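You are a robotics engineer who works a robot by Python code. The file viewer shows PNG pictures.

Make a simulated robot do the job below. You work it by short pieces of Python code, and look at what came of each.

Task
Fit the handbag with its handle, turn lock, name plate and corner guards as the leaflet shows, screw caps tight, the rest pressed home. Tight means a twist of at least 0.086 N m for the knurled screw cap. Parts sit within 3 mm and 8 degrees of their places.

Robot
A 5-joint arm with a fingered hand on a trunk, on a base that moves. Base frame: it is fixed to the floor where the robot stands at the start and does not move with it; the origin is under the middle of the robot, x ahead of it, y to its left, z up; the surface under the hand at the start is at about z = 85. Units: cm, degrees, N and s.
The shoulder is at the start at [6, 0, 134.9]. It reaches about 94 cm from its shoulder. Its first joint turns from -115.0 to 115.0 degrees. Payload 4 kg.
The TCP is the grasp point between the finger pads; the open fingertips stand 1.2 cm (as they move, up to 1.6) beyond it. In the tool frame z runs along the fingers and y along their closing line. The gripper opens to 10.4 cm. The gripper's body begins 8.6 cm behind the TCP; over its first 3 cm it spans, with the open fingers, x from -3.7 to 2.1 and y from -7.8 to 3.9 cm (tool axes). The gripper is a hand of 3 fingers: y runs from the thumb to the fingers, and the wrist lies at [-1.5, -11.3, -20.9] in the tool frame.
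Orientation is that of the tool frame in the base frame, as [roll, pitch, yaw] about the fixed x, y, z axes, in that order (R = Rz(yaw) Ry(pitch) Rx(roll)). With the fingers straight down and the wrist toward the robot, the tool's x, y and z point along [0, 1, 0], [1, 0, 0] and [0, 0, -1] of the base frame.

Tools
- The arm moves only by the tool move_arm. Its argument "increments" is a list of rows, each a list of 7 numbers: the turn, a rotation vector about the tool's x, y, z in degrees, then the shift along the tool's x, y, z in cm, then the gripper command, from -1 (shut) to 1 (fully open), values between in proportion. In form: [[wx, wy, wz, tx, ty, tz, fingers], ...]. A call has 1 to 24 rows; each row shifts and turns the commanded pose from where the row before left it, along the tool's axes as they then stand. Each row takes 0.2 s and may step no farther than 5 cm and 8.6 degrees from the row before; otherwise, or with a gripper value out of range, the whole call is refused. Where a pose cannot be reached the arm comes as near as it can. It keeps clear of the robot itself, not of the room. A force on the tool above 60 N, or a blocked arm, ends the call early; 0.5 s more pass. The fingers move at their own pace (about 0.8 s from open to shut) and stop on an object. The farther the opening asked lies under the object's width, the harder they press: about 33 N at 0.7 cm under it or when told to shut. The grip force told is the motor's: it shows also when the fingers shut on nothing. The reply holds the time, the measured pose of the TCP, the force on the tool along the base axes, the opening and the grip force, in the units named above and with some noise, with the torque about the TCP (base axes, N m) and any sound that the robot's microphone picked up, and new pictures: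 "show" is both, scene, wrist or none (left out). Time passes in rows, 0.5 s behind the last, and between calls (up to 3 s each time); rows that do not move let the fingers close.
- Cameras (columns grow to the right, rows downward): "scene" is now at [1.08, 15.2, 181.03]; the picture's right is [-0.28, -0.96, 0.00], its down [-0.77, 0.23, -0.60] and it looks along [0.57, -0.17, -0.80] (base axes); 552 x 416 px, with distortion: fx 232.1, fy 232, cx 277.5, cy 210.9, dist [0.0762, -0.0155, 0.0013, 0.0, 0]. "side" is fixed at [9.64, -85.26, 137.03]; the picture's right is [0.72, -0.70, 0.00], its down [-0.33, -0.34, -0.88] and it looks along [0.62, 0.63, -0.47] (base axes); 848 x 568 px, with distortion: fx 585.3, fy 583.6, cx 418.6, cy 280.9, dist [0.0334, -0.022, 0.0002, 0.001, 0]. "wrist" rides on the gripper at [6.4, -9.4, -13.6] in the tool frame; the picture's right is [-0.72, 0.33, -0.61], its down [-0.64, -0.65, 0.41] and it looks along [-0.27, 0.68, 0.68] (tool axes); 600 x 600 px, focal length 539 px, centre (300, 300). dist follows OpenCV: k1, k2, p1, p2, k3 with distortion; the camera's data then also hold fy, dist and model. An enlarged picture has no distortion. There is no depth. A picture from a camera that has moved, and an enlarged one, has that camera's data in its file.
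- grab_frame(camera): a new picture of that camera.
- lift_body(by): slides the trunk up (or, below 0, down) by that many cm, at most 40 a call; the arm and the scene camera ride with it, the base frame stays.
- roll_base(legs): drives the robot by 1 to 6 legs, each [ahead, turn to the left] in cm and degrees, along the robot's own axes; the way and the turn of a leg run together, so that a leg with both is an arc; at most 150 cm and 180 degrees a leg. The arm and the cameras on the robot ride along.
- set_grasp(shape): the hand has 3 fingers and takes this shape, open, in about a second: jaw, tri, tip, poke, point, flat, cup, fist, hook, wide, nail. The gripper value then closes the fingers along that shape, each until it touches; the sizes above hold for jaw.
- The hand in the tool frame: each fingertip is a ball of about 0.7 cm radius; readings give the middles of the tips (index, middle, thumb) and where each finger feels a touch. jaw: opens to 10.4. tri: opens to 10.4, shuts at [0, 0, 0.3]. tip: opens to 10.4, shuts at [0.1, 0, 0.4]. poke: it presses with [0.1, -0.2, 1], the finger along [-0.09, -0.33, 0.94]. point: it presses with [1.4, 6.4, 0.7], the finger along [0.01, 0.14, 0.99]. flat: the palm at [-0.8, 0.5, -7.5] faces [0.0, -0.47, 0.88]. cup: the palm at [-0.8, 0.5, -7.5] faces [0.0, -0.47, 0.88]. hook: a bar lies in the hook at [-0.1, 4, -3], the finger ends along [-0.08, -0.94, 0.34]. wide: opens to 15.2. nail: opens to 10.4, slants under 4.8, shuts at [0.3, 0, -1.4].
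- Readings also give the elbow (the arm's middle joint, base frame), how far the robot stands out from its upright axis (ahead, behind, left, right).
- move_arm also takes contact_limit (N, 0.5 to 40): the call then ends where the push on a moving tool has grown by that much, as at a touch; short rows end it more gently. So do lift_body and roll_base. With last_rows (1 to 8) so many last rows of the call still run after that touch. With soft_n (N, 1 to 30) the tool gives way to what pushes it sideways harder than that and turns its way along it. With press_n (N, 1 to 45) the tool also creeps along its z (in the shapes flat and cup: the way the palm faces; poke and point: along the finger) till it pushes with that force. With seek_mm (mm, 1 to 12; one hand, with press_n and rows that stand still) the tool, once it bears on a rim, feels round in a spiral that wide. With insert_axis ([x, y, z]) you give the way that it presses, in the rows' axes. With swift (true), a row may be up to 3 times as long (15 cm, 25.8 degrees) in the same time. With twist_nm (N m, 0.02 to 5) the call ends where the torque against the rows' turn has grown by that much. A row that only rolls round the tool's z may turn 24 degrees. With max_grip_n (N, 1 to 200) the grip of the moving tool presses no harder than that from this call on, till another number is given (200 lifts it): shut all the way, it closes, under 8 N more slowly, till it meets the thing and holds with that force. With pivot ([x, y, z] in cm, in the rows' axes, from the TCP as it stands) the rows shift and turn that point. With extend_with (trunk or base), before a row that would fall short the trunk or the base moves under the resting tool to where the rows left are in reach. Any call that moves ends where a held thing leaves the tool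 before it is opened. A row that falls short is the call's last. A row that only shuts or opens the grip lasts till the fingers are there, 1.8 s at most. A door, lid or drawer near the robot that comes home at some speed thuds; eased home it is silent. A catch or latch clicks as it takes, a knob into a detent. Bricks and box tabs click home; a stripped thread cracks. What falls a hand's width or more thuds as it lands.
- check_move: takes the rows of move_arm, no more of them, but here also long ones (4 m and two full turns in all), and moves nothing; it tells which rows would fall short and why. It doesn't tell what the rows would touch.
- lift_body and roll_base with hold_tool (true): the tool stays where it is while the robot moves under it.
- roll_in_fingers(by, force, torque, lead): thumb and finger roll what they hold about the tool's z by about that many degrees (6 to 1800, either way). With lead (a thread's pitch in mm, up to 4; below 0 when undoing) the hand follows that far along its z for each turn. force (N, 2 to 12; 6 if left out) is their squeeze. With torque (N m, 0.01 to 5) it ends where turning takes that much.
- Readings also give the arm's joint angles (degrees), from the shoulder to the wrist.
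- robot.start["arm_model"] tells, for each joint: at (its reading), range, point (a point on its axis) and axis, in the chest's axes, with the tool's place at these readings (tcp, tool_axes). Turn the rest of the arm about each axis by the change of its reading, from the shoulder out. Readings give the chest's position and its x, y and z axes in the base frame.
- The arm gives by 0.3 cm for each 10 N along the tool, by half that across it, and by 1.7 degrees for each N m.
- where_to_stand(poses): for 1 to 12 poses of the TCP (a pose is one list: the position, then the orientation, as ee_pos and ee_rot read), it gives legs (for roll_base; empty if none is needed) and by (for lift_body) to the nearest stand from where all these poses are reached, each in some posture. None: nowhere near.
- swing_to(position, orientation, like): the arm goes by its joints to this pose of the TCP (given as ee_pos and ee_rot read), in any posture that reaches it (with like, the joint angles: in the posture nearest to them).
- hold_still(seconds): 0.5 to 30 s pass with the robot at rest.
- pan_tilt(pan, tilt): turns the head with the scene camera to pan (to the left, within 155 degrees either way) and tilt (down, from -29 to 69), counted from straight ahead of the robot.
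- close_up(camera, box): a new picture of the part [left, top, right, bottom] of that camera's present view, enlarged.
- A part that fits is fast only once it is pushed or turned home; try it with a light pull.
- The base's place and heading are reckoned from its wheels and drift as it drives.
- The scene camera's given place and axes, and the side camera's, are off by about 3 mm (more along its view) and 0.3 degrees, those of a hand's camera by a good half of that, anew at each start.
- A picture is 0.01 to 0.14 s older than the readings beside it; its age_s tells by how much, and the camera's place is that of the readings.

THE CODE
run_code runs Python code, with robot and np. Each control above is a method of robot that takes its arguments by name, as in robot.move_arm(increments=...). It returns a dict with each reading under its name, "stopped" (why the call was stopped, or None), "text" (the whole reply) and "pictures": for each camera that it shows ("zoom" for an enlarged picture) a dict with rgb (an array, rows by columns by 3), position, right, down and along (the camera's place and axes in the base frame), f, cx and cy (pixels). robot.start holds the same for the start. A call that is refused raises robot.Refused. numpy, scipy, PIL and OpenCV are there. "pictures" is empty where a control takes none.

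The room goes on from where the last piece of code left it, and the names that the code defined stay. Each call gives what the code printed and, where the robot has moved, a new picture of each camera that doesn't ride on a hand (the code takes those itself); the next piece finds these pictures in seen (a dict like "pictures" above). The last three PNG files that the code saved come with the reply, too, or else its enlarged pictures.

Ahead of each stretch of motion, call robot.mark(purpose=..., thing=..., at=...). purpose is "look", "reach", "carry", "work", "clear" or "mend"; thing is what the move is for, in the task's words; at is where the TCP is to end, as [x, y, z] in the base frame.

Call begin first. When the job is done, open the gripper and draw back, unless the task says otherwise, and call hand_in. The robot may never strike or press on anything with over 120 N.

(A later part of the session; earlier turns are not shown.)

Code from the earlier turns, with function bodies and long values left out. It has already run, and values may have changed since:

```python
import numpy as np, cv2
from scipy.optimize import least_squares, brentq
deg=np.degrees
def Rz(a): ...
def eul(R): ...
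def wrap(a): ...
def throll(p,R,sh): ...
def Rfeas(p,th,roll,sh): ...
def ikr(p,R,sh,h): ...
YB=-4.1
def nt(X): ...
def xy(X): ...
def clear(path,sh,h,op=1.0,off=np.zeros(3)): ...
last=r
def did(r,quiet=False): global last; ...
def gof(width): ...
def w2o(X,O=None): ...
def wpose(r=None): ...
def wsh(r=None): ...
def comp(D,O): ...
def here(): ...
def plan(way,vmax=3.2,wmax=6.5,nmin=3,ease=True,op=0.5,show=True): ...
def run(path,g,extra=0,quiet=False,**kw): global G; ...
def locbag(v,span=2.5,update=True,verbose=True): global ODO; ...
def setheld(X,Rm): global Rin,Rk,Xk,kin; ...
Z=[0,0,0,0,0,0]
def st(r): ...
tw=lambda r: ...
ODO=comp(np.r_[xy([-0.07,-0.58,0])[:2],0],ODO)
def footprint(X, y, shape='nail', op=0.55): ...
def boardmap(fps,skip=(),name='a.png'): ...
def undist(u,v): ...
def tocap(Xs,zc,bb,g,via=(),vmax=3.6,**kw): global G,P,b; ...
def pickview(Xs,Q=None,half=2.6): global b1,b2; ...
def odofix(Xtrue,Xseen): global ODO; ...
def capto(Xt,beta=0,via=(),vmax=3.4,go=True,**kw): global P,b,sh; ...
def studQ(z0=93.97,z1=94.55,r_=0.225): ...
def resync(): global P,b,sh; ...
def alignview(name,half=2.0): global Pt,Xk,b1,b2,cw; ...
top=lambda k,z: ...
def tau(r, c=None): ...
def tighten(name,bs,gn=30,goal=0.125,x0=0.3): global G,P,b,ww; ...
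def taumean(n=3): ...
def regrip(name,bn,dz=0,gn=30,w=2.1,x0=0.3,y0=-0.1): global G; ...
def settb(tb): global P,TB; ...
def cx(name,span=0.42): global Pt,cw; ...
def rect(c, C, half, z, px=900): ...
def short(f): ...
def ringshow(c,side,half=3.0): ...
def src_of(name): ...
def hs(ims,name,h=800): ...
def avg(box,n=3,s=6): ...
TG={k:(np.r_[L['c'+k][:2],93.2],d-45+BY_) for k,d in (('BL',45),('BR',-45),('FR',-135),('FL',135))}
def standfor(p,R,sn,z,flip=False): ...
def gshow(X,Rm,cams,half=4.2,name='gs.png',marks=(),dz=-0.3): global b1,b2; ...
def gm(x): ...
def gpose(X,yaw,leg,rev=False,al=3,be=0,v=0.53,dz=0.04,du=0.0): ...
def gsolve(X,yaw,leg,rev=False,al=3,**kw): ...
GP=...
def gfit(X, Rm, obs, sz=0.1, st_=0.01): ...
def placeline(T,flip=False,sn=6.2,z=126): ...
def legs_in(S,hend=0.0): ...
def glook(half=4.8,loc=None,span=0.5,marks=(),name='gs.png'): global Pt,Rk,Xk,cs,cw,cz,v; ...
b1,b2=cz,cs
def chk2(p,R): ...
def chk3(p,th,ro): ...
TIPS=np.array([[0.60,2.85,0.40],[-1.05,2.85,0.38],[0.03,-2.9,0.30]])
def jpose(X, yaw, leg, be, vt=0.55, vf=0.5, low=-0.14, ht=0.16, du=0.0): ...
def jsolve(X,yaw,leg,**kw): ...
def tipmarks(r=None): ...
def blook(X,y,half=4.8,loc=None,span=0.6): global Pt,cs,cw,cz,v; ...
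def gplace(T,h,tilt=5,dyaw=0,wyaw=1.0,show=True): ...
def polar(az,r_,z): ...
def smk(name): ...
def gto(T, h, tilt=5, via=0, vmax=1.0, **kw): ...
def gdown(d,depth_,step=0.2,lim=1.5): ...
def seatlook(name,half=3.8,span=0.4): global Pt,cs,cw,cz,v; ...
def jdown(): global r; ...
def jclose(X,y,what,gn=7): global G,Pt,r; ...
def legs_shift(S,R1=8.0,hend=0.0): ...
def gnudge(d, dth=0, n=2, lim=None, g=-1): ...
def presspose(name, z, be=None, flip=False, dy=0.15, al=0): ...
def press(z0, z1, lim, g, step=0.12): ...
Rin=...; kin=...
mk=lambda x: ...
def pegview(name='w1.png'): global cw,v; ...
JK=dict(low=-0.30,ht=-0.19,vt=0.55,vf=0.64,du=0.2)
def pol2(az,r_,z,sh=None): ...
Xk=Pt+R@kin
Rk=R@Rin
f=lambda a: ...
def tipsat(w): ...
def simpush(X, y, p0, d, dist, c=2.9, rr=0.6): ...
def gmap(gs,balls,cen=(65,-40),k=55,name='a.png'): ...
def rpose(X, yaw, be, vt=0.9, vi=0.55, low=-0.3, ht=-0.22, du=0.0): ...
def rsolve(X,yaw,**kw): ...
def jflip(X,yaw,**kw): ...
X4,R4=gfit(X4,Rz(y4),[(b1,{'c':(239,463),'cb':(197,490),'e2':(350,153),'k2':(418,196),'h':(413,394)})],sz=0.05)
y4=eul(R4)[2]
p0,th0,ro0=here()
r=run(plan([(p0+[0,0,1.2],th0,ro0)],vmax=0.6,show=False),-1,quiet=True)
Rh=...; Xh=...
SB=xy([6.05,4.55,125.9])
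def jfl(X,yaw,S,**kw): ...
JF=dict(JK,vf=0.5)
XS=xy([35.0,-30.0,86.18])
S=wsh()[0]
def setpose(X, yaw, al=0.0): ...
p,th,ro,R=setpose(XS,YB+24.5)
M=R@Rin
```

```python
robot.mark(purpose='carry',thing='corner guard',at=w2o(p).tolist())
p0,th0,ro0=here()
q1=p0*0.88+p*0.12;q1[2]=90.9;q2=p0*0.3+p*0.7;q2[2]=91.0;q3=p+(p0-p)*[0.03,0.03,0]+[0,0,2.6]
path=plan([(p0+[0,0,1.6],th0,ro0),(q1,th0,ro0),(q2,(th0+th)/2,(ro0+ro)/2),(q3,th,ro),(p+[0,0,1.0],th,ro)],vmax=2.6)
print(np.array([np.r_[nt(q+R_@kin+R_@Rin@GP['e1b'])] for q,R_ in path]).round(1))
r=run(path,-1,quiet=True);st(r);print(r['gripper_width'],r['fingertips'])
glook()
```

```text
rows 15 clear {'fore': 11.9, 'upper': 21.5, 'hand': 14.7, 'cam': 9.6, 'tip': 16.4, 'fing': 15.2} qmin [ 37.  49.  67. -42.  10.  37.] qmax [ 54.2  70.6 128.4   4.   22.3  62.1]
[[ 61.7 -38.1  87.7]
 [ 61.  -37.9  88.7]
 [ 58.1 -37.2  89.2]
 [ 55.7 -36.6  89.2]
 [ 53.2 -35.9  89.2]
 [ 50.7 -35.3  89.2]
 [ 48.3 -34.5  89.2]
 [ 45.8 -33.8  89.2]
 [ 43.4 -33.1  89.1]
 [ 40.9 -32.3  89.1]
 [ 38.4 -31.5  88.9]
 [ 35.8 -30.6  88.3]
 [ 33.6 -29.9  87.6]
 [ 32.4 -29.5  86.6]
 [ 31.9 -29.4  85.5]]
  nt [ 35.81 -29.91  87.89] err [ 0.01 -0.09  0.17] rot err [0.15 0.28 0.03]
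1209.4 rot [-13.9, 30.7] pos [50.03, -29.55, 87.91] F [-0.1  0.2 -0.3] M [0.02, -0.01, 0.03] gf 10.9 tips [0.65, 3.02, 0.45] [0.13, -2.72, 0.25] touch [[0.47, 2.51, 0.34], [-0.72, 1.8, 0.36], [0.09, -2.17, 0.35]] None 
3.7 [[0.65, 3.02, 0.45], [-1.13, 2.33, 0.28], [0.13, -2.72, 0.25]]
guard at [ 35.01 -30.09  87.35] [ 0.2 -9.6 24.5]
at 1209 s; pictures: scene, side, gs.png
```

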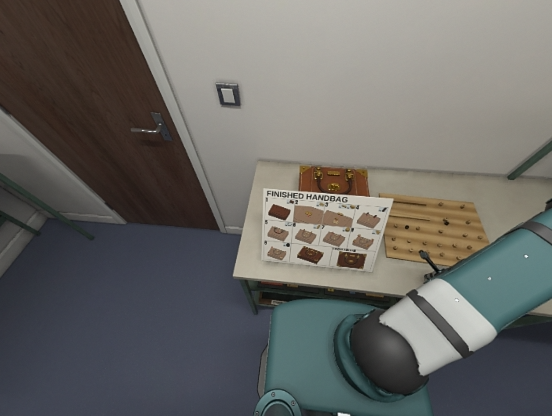

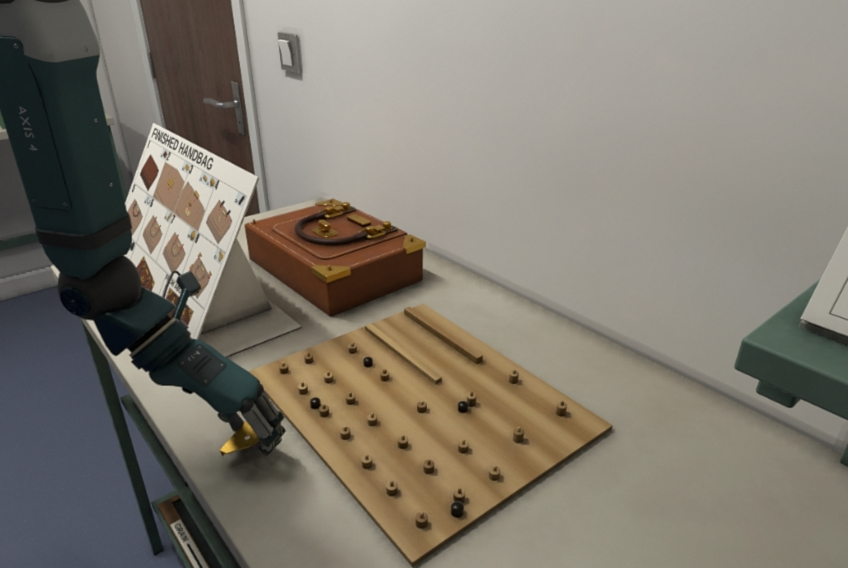

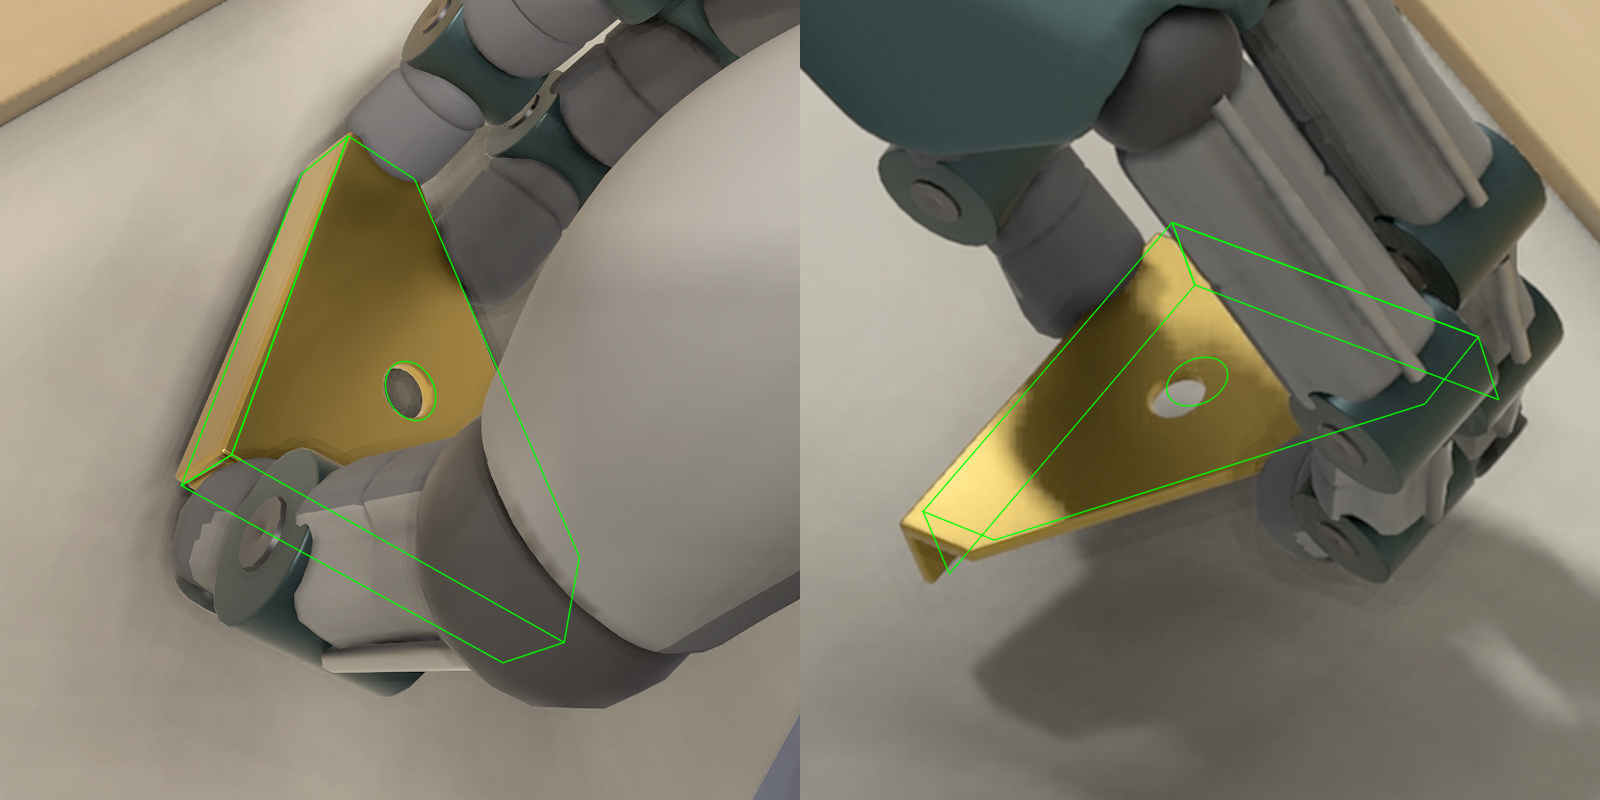

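```python
r=gdown(np.zeros(3),1.7,step=0.2,lim=2.5)
glook()
```

```text
STOPPED stopped in row 10: the force on the tool changed by as much as was asked; the commanded pose now lies on the row's line, as far along as the tool got
  nt [ 35.75 -29.96  86.33] err [-0.06 -0.05  0.13] rot err [-0.07  0.14  0.03]
1212.1 rot [-13.8, 30.7] pos [49.92, -29.65, 86.35] F [-0.6 -0.4  2.2] M [-0.02, -0.01, 0.0] gf 11.2 tips [0.56, 2.92, 0.4] [-0.12, -2.61, 0.29] touch [[0.48, 2.46, 0.4], [-1.15, 1.84, 0.6], [-0.13, -2.18, 0.27]] stopped in row 10: the force on the tool changed by as much as was asked; the commanded pose now lies on the row's line, as far along as the tool got 
3.75
guard at [ 34.95 -30.14  85.78] [ 0.2 -9.5 24.5]
at 1212 s; pictures: scene, side, gs.png
```

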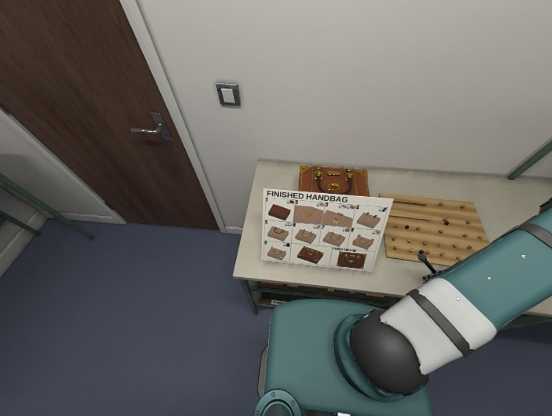

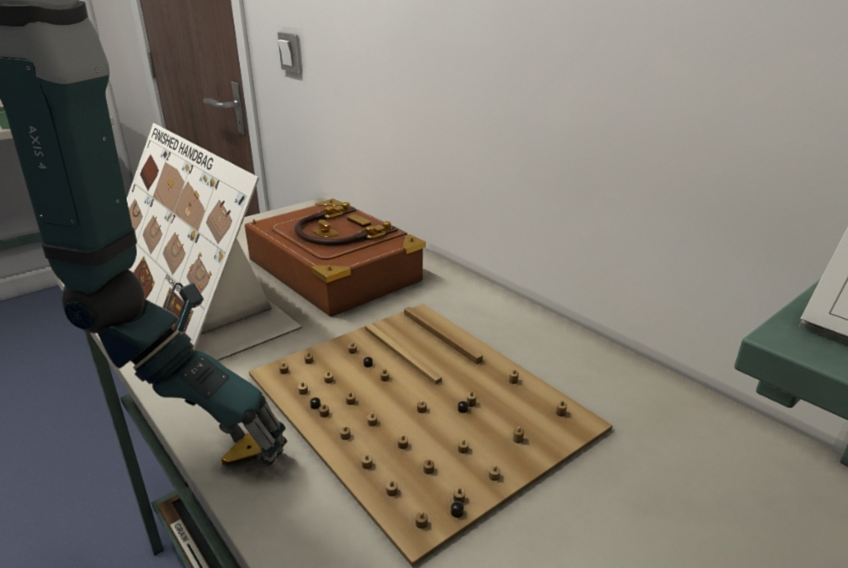

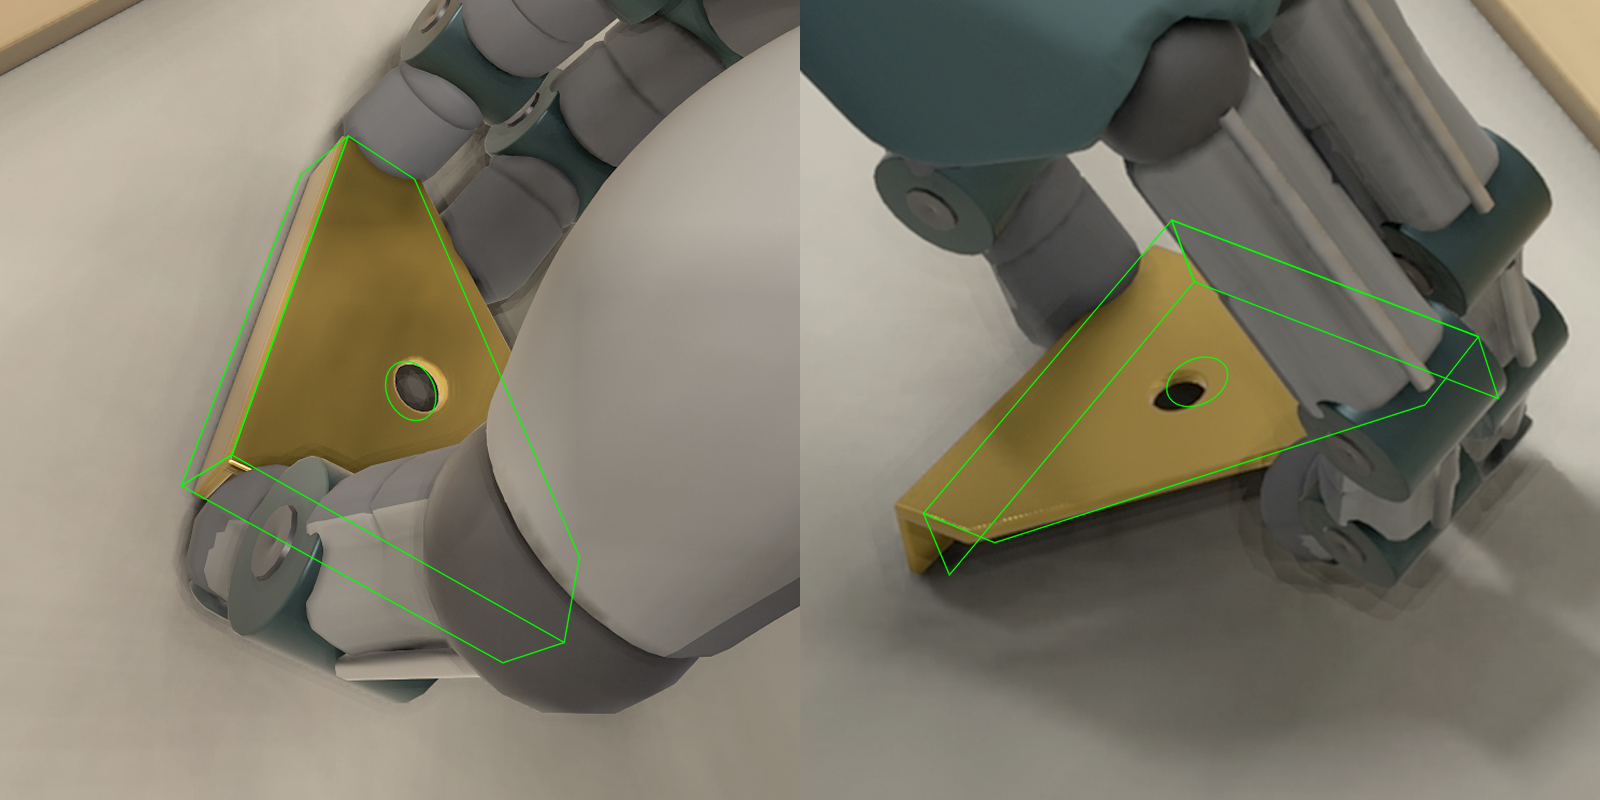

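```python
X5,R5=gfit(np.r_[Xk[:2],86.1],Rz(YB+24.5),[(b1,{'c':(229,461),'cb':(196,495),'e2':(344,137),'h':(421,388)})],sz=0.15);y5=eul(R5)[2];print(y5-YB)
if 23<y5-YB<26.2:
    robot.mark(purpose='clear',thing='corner guard',at=w2o(wpose()[0]+[0,0,4]).tolist())
    r=did(robot.move_arm(increments=[[0,0,0,0,0,-0.08,gof(4.8)],Z+[gof(5.5)]],max_grip_n=7),True);G=gof(5.5);st(r);print(r['gripper_width'])
    blook(X5,y5,5.0)
```

```text
gfit [ 0.01 -0.01 -0.02  0.03  0.01  0.01  0.   -0.04] moved [-0.03  0.03 -0.03] rot [-0.   -0.    0.48] -> [ 34.91 -30.11  86.07]
24.984197650440308
1213.6 rot [-13.8, 30.7] pos [49.92, -29.72, 86.53] F [-0.6 -0.4  0. ] M [-0.03, 0.02, 0.0] gf 0.0 tips [0.62, 3.46, 0.45] [-0.04, -3.48, 0.28] touch None None 
5.54
at 1214 s; pictures: scene, side, gs.png
```

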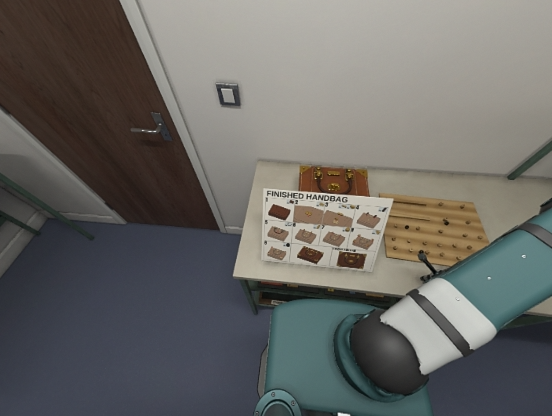

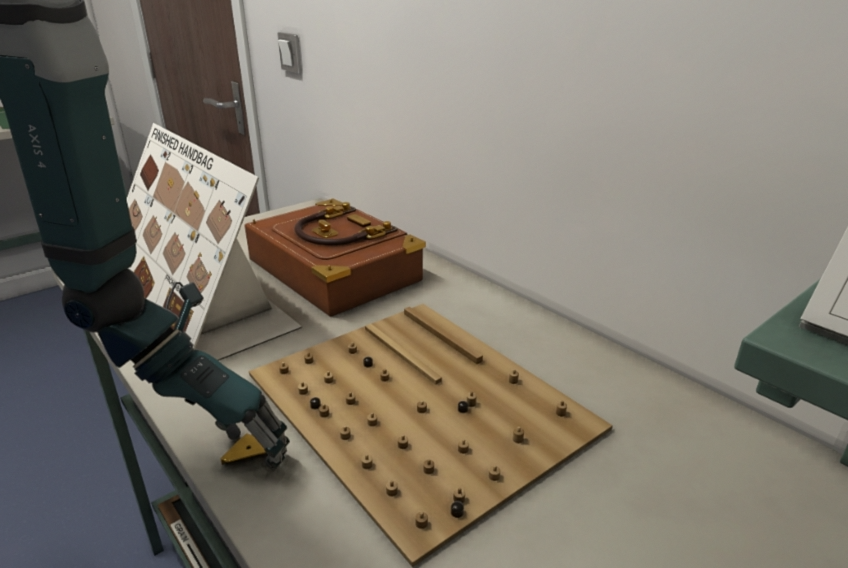

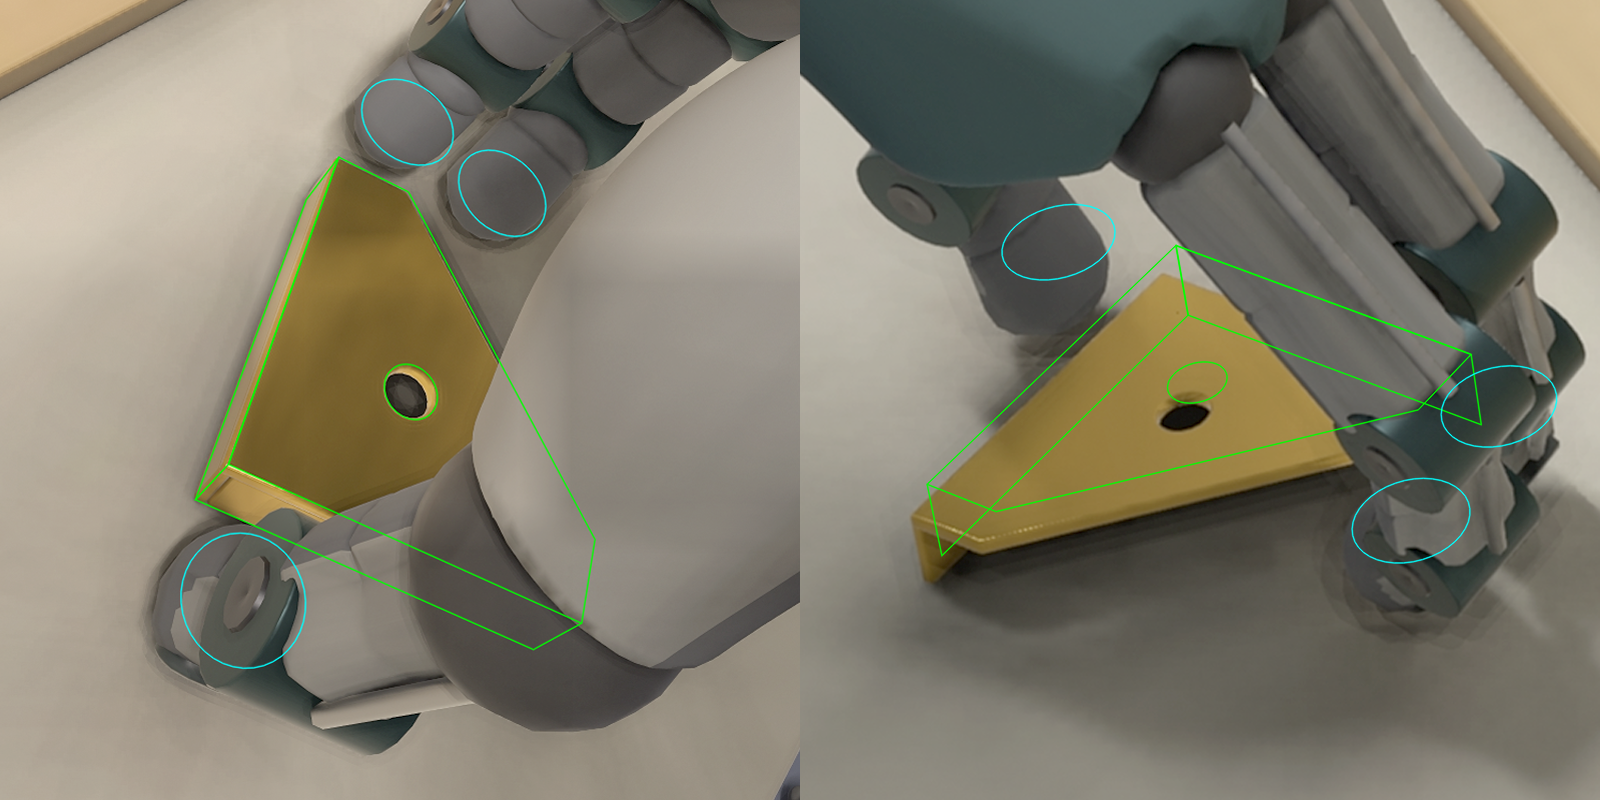

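```python
X5=np.r_[X5[:2],86.15]
pg,th,ro,Rg,be=jfl(X5,y5,wsh()[0],**JF);print(th,ro,be)
p0,th0,ro0=here()
mid=(p0+pg)/2+[0,0,6.5]
path=plan([(p0+[0,0,2.6],th0-1,ro0-4),(mid,3,-75),(pg+[0,0,3.6],th+4,ro+14),(pg+[0,0,1.5],th,ro)],vmax=2.0,wmax=7.4,op=0.55)
print(min((q+tipsat(5.5)@R_.T)[:,2].min() for q,R_ in path[3:-2]))
robot.mark(purpose='reach',thing='corner guard',at=w2o(pg).tolist())
r=run(path,gof(5.5),quiet=True);st(r);print(r['gripper_width'],r['joint angles'])
blook(X5,y5,5.0)
```

```text
-38.1047486383376 -170.88997889415054 -5.607218505566556
rows 34 clear {'fore': 17.8, 'upper': 26.0, 'hand': 14.5, 'cam': 10.3, 'tip': 16.1, 'fing': 13.4} qmin [  46.   43.   73.  -41. -171.   37.] qmax [ 54.3  69.2 128.4  75.5  21.   60.1]
88.43581663356292
  nt [ 35.73 -29.89  87.82] err [-0.05  0.11  0.03] rot err [ 0.09 -0.18  0.31]
1221.3 rot [-5.4, -132.9] pos [49.89, -29.54, 87.91] F [-0.  -0.5  0.5] M [0.01, 0.01, 0.02] gf 0.1 tips [0.62, 3.46, 0.45] [0.03, -3.46, 0.39] touch None None 
5.56 [48.3, 69.3, 0.0, 73.9, 0.0, 74.9, -171.2]
at 1221 s; pictures: scene, side, gs.png
```

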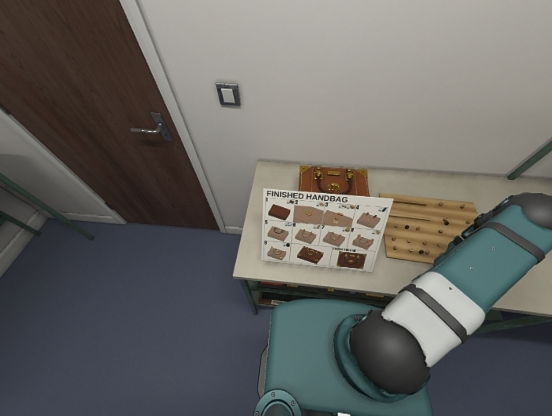

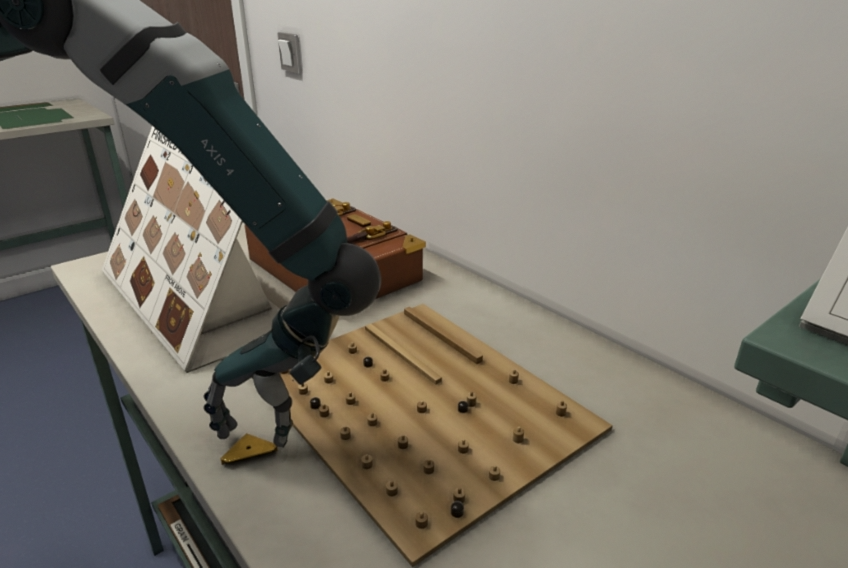

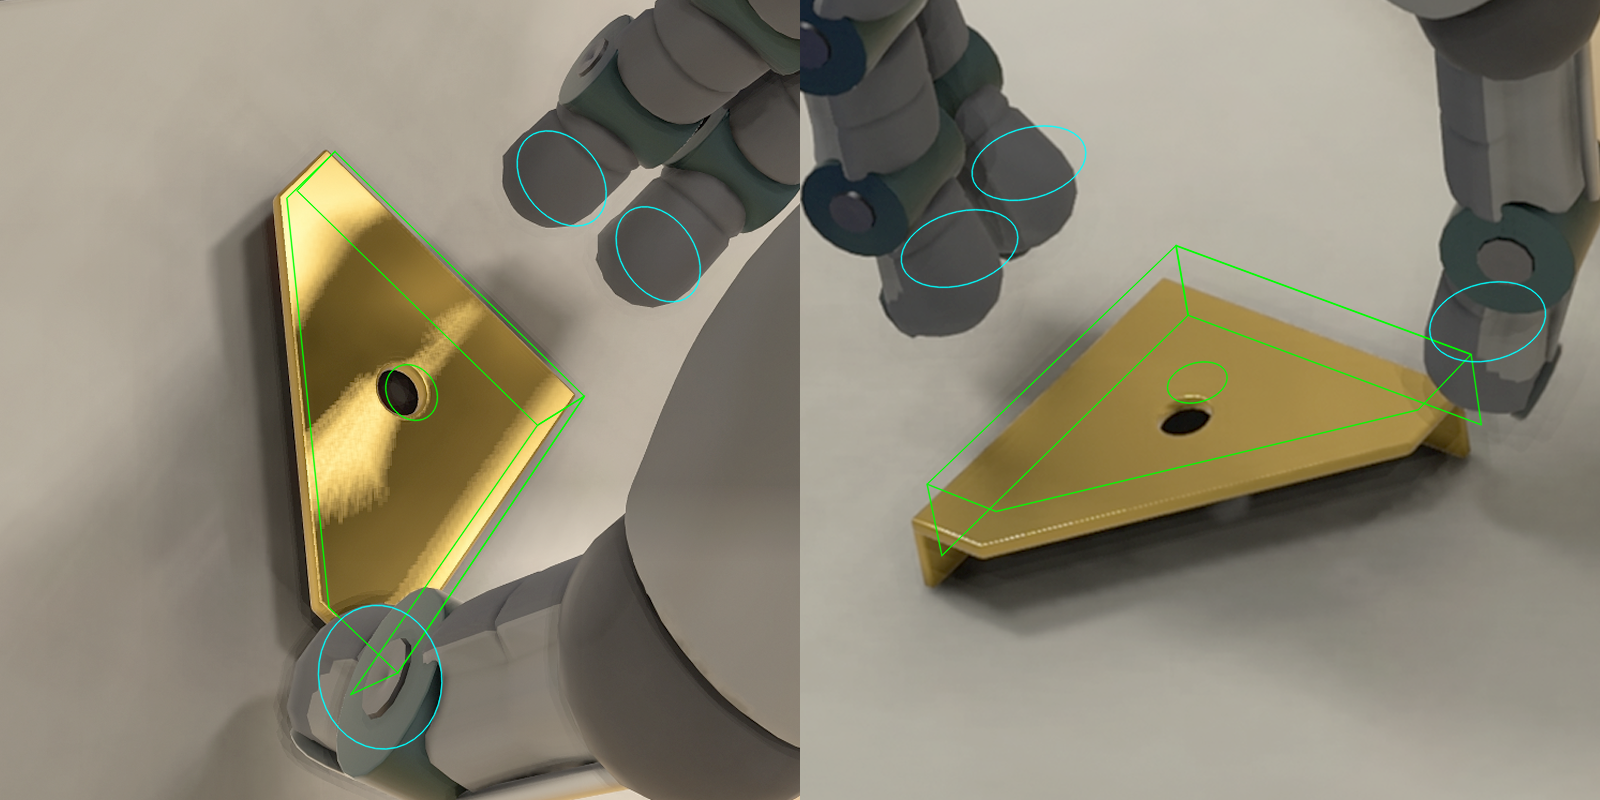

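```python
X5,R5=gfit(X5,Rz(y5),[(b1,{'c':(574,395),'e1':(326,150),'k1':(280,197),'k2':(319,601),'h':(403,389)})],sz=0.08);y5=eul(R5)[2];print(y5-YB)
pg,th,ro,Rg,be=jfl(X5,y5,wsh()[0],**JF);print(th,ro,be,((pg+TIPS@Rg.T-X5)@Rz(y5)).round(2))
jdown()
p,R=wpose();print(((p+np.array(last['fingertips'])@R.T-X5)@Rz(y5)).round(2))
blook(X5,y5,5.0)
```

```text
gfit [ 0.01 -0.01  0.02 -0.   -0.01 -0.01 -0.01  0.02 -0.    0.  ] moved [-0.09 -0.01 -0.13] rot [-0.  -0.  -0.2] -> [ 34.82 -30.12  86.02]
24.786127868623737
-38.13577133801271 -170.73378338823395 -5.706818072454403 [[-0.28  2.44 -0.16]
 [ 1.34  2.72 -0.3 ]
 [ 1.27 -3.13 -0.19]]
STOPPED stopped in row 7: the force on the tool changed by as much as was asked; the commanded pose now lies on the row's line, as far along as the tool got
  nt [ 35.57 -30.01  86.26] err [-0.13 -0.    0.28] rot err [ 0.09  0.13 -0.22]
1223.1 rot [-5.8, -133.8] pos [49.65, -29.65, 86.26] F [-0.3 -0.4  0.8] M [0.02, -0.02, 0.02] gf 0.1 tips [0.62, 3.46, 0.45] [0.07, -3.6, 0.31] touch [None, [-1.64, 3.31, 1.2], None] stopped in row 7: the force on the tool changed by as much as was asked; the commanded pose now lies on the row's line, as far along as the tool got 
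[[0.62, 3.46, 0.45], [-1.11, 3.52, 0.39], [0.07, -3.6, 0.31]] z 0.09722111875601058
[[-0.52  3.09 -0.09]
 [ 1.18  3.44 -0.2 ]
 [ 1.22 -3.77 -0.12]]
at 1223 s; pictures: scene, side, gs.png
```

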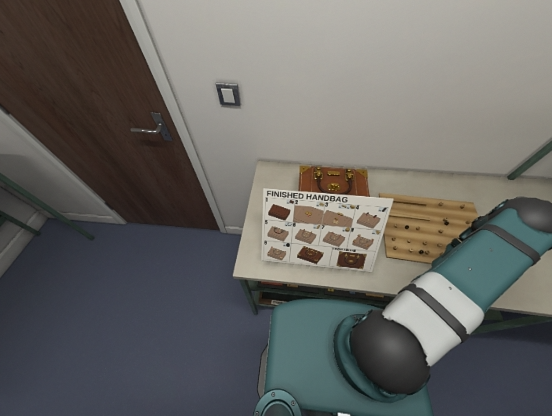

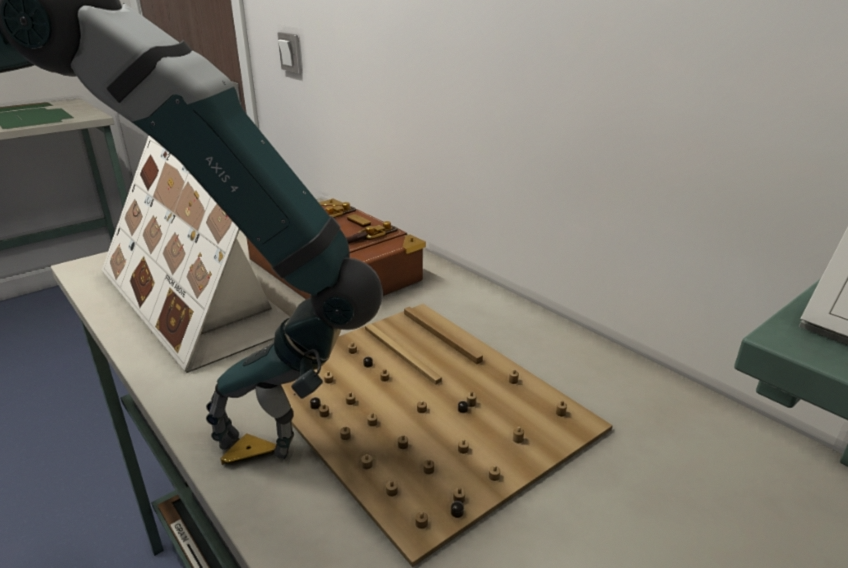

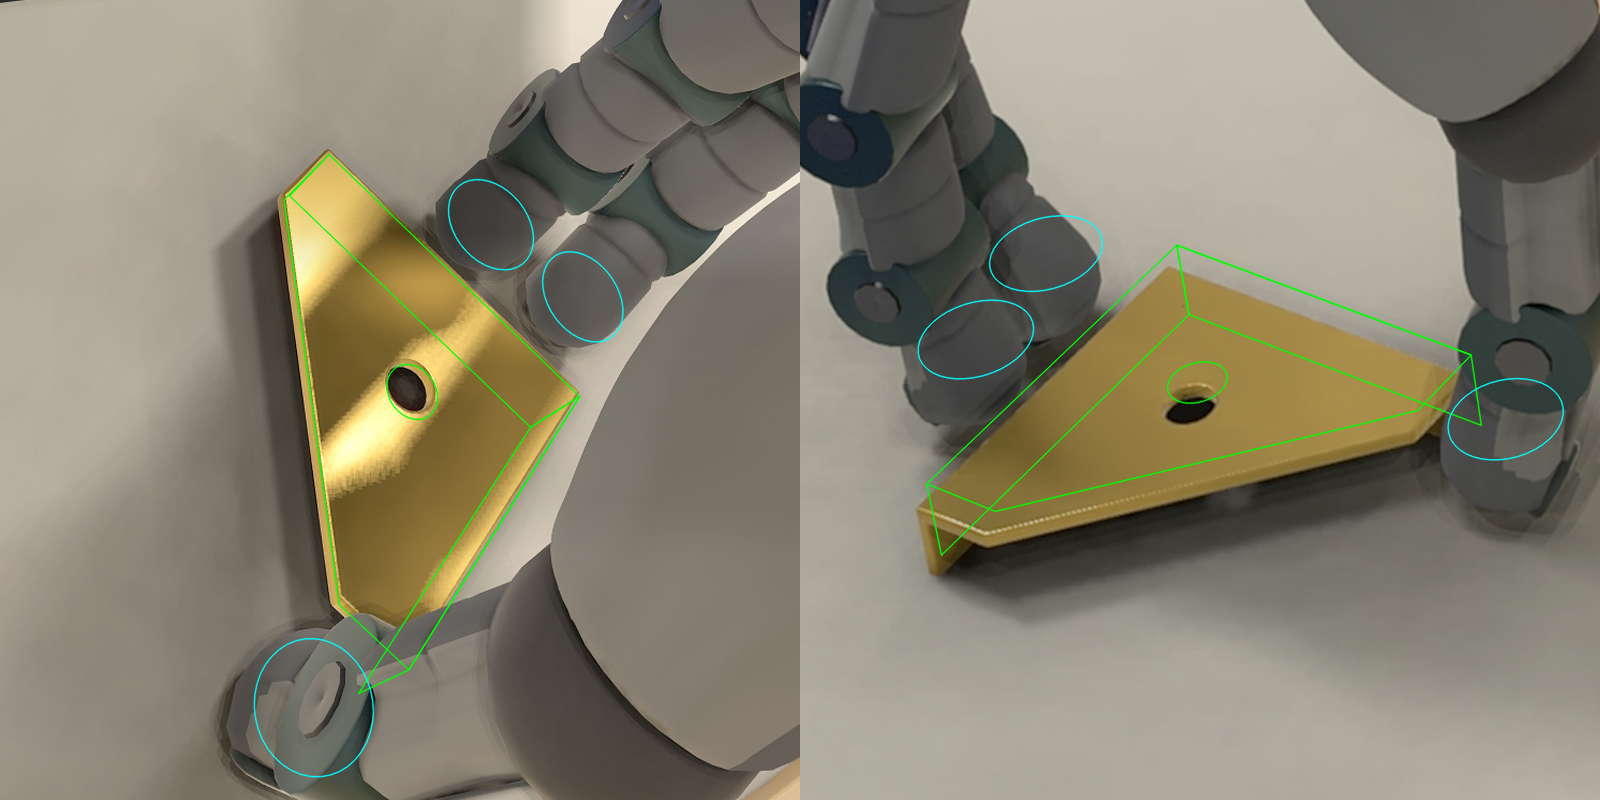

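```python
X5,R5=gfit(X5,Rz(y5),[(b1,{'c':(577,391),'e1':(328,150),'k1':(285,194),'k2':(337,594),'h':(411,386)})],sz=0.08);y5=eul(R5)[2];print(y5-YB)
jclose(X5,y5,('corner guard',TG['FL'][0]))
```

```text
gfit [ 0.    0.    0.01 -0.01 -0.01 -0.   -0.    0.02 -0.   -0.01] moved [-0.09  0.07 -0.06] rot [-0.   -0.   -0.28] -> [ 34.74 -30.05  85.96]
24.505355318264762
1224.2 rot [-5.8, -133.8] pos [49.64, -29.65, 86.28] F [-0.1  0.   0.9] M [0.03, 0.03, -0.02] gf 7.3 tips [0.58, 3.06, 0.4] [-0.01, -2.83, 0.32] touch [[0.73, 2.5, 0.48], [-1.32, 2.6, 0.83], [-0.08, -2.25, 0.34]] None 
4.4 [[0.58, 3.06, 0.4], [-1.09, 3.01, 0.37], [-0.01, -2.83, 0.32]]
  nt [ 35.63 -30.1   87.78] err [ 0.07 -0.08  0.01] rot err [-0.04 -0.05 -0.03]
1225.3 rot [-5.8, -133.8] pos [49.78, -29.76, 87.84] F [ 0.1  0.5 -0.3] M [0.01, -0.05, -0.02] gf 7.6 tips [0.58, 3.06, 0.4] [-0.07, -2.84, 0.32] touch [[0.64, 2.46, 0.4], [-1.07, 2.31, 0.42], [-0.07, -2.23, 0.27]] None 
4.32 [[0.58, 3.06, 0.4], [-1.1, 2.91, 0.39], [-0.07, -2.84, 0.32]]
guard at [ 34.81 -30.13  87.46] [-0.1 -0.  24.5]
at 1225 s; pictures: scene, side, gs.png
```

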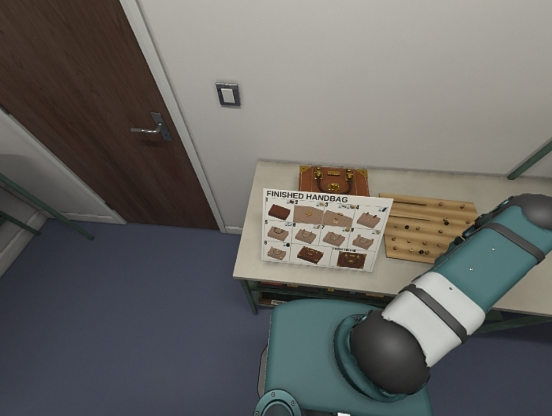

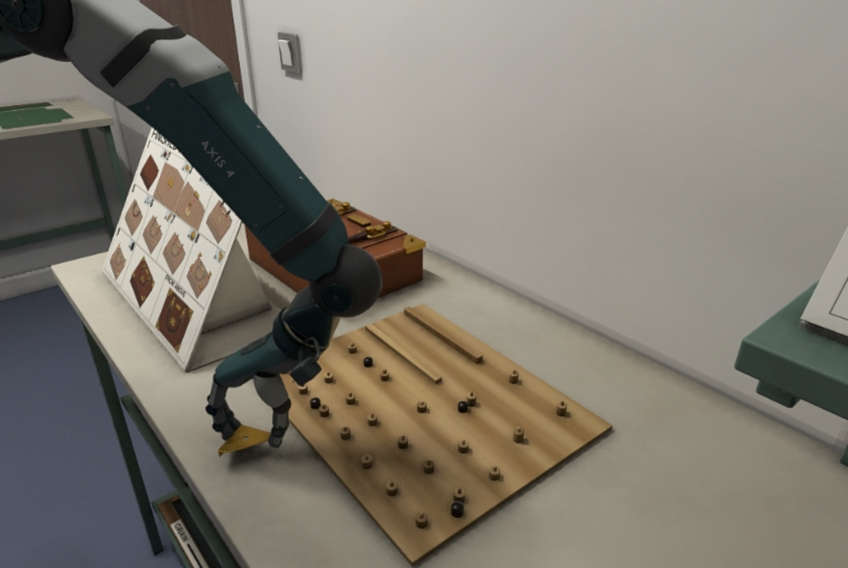

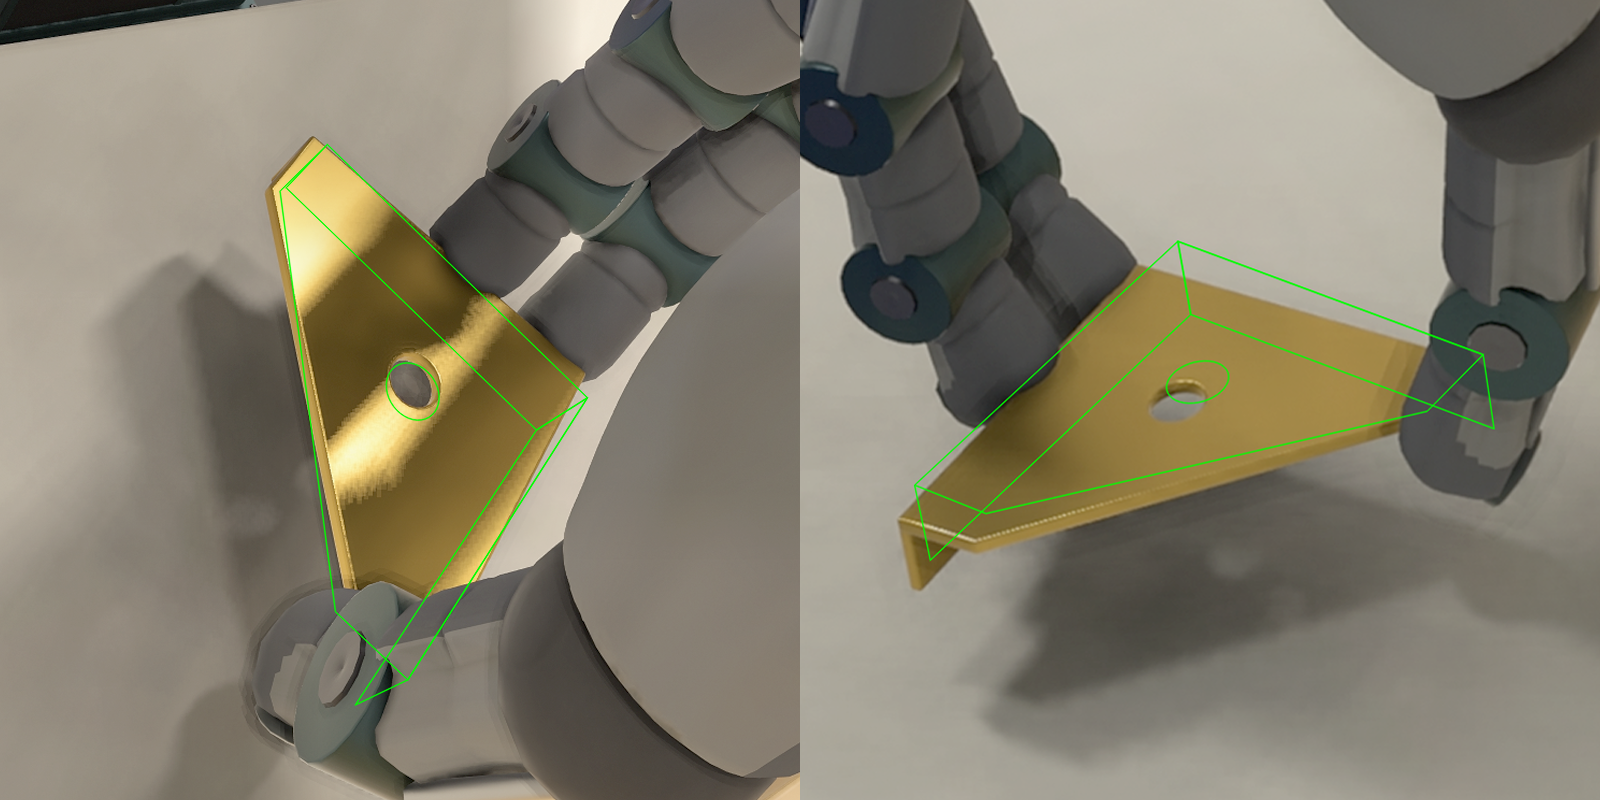

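```python
Xh,Rh=gfit(Xk,Rk,[(b1,{'c':(585,375),'e1':(313,136),'k1':(273,184),'k2':(351,587),'h':(414,380)})],sz=0.08,st_=1.5)
setheld(Xh,Rh);print(kin,eul(Rh)-[0,0,YB]);p,R=wpose();print(((p+np.array(last['fingertips'])@R.T-Xh)@Rh).round(2))
# back to the bag's fix of the stand
s0,h0=wsh();an=0.44;ODO=comp(np.r_[(SB-Rz(an)@s0)[:2],an],ODO);print(nt(wsh()[0]),wsh()[1]-YB)
p,th,ro=gplace(TG['FL'],2.8,3,wyaw=3)
p1,th1,ro1=gplace(TG['FL'],0.7,3,wyaw=3);print(clear([(p1,Rfeas(p1,th1,ro1,wsh()[0]))],*wsh(),0.5),nt(p1))
p0,th0,ro0=here()
way=[(p0+xy([1,0.3,3]),th0,ro0),(xy([50,-23,98]),th+1,ro),(xy([59.5,-10,100.3]),th+1,ro),(xy([60.5,5,100.5]),th+1,ro),(p+xy([0,-2,2.6]),th,ro),(p,th,ro)]
path=plan(way,vmax=3.2)
print(np.array([np.r_[nt(q),ikr(q,R_,*wsh())['D']] for q,R_ in path]).round(1)[::2])
```

```text
gfit [-0.   -0.    0.03  0.01 -0.01 -0.01  0.    0.03 -0.   -0.08] moved [-0.19  0.16 -0.03] rot [-1.17 -2.68  1.97] -> [ 34.61 -29.98  87.43]
[0.73 0.67 0.43] [-2.27 -1.93 26.52]
[[-0.18  2.38  0.15]
 [ 1.49  2.48 -0.06]
 [ 1.28 -3.36 -0.2 ]]
[  6.05   4.55 125.91] 0.8699562612468696
left over [ 0.5  0.1 -0. ] th -38.0 roll -168.8 D 69.2 guard euler [-2.8 -0.9 -0. ]
left over [ 0.5  0.1 -0. ] th -38.0 roll -168.8 D 69.5 guard euler [-2.8 -0.9 -0. ]
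{'fore': 3.3, 'upper': 10.0, 'hand': 11.2, 'cam': 19.5, 'tip': 15.0, 'fing': 11.0} [60.82 19.16 94.24]
rows 25 clear {'fore': 5.5, 'upper': 11.8, 'hand': 7.3, 'cam': 16.8, 'tip': 10.2, 'fing': 6.7} qmin [ -16.   63.   27.   76. -171.   60.] qmax [  48.1   83.4   74.6  107.5 -168.8   69.2]
[[ 35.5 -30.3  89.   59.9]
 [ 37.9 -29.5  92.7  59.9]
 [ 42.8 -27.3  95.4  61.2]
 [ 48.1 -24.4  97.4  63.1]
 [ 52.3 -21.   98.7  64.8]
 [ 56.4 -16.5  99.7  66.3]
 [ 59.1 -11.4 100.2  67.2]
 [ 60.   -6.1 100.4  66.8]
 [ 60.3  -0.2 100.5  66.2]
 [ 60.5   5.6 100.5  66.2]
 [ 60.7  11.7 100.1  67.1]
 [ 60.8  17.   99.   68.4]
 [ 60.8  19.2  96.3  69.2]]
at 1225 s; pictures: none, as the robot has not moved
```

```python
robot.mark(purpose='carry',thing='corner guard',at=w2o(p1).tolist())
r=run(path,-1,quiet=True,contact_limit=None) if False else run(path,-1,quiet=True);st(r);print(r['gripper_width'],r['joint angles'],nt(wsh()[0]))
glook(4.8,locbag,1.0,smk('FL'))
```

```text
nt [60.81 19.17 96.33] err [-0.01  0.01 -0.01] rot err [ 0.03 -0.06 -0.02]
1231.5 rot [-6.9, -70.5] pos [65.2, 23.94, 96.4] F [ 0.1 -0.2 -0.6] M [0.02, -0.02, 0.0] gf 7.0 tips [0.58, 3.06, 0.4] [-0.07, -2.87, 0.32] touch [[0.58, 2.56, 0.36], [-1.07, 2.31, 0.43], [-0.02, -2.38, 0.34]] None 
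4.19 [-16.2, 83.3, 0.0, 28.0, 0.0, 106.6, -168.8] [  6.04   4.57 125.91]
locbag n 48 of 74 rms 0.01 shift [0.01 0.09 0.02] rot [ 0.01 -0.01 -0.05]
guard at [60.26 18.4  96.01] [-2.9 -0.9 90.2]
at 1231 s; pictures: scene, side, gs.png
```

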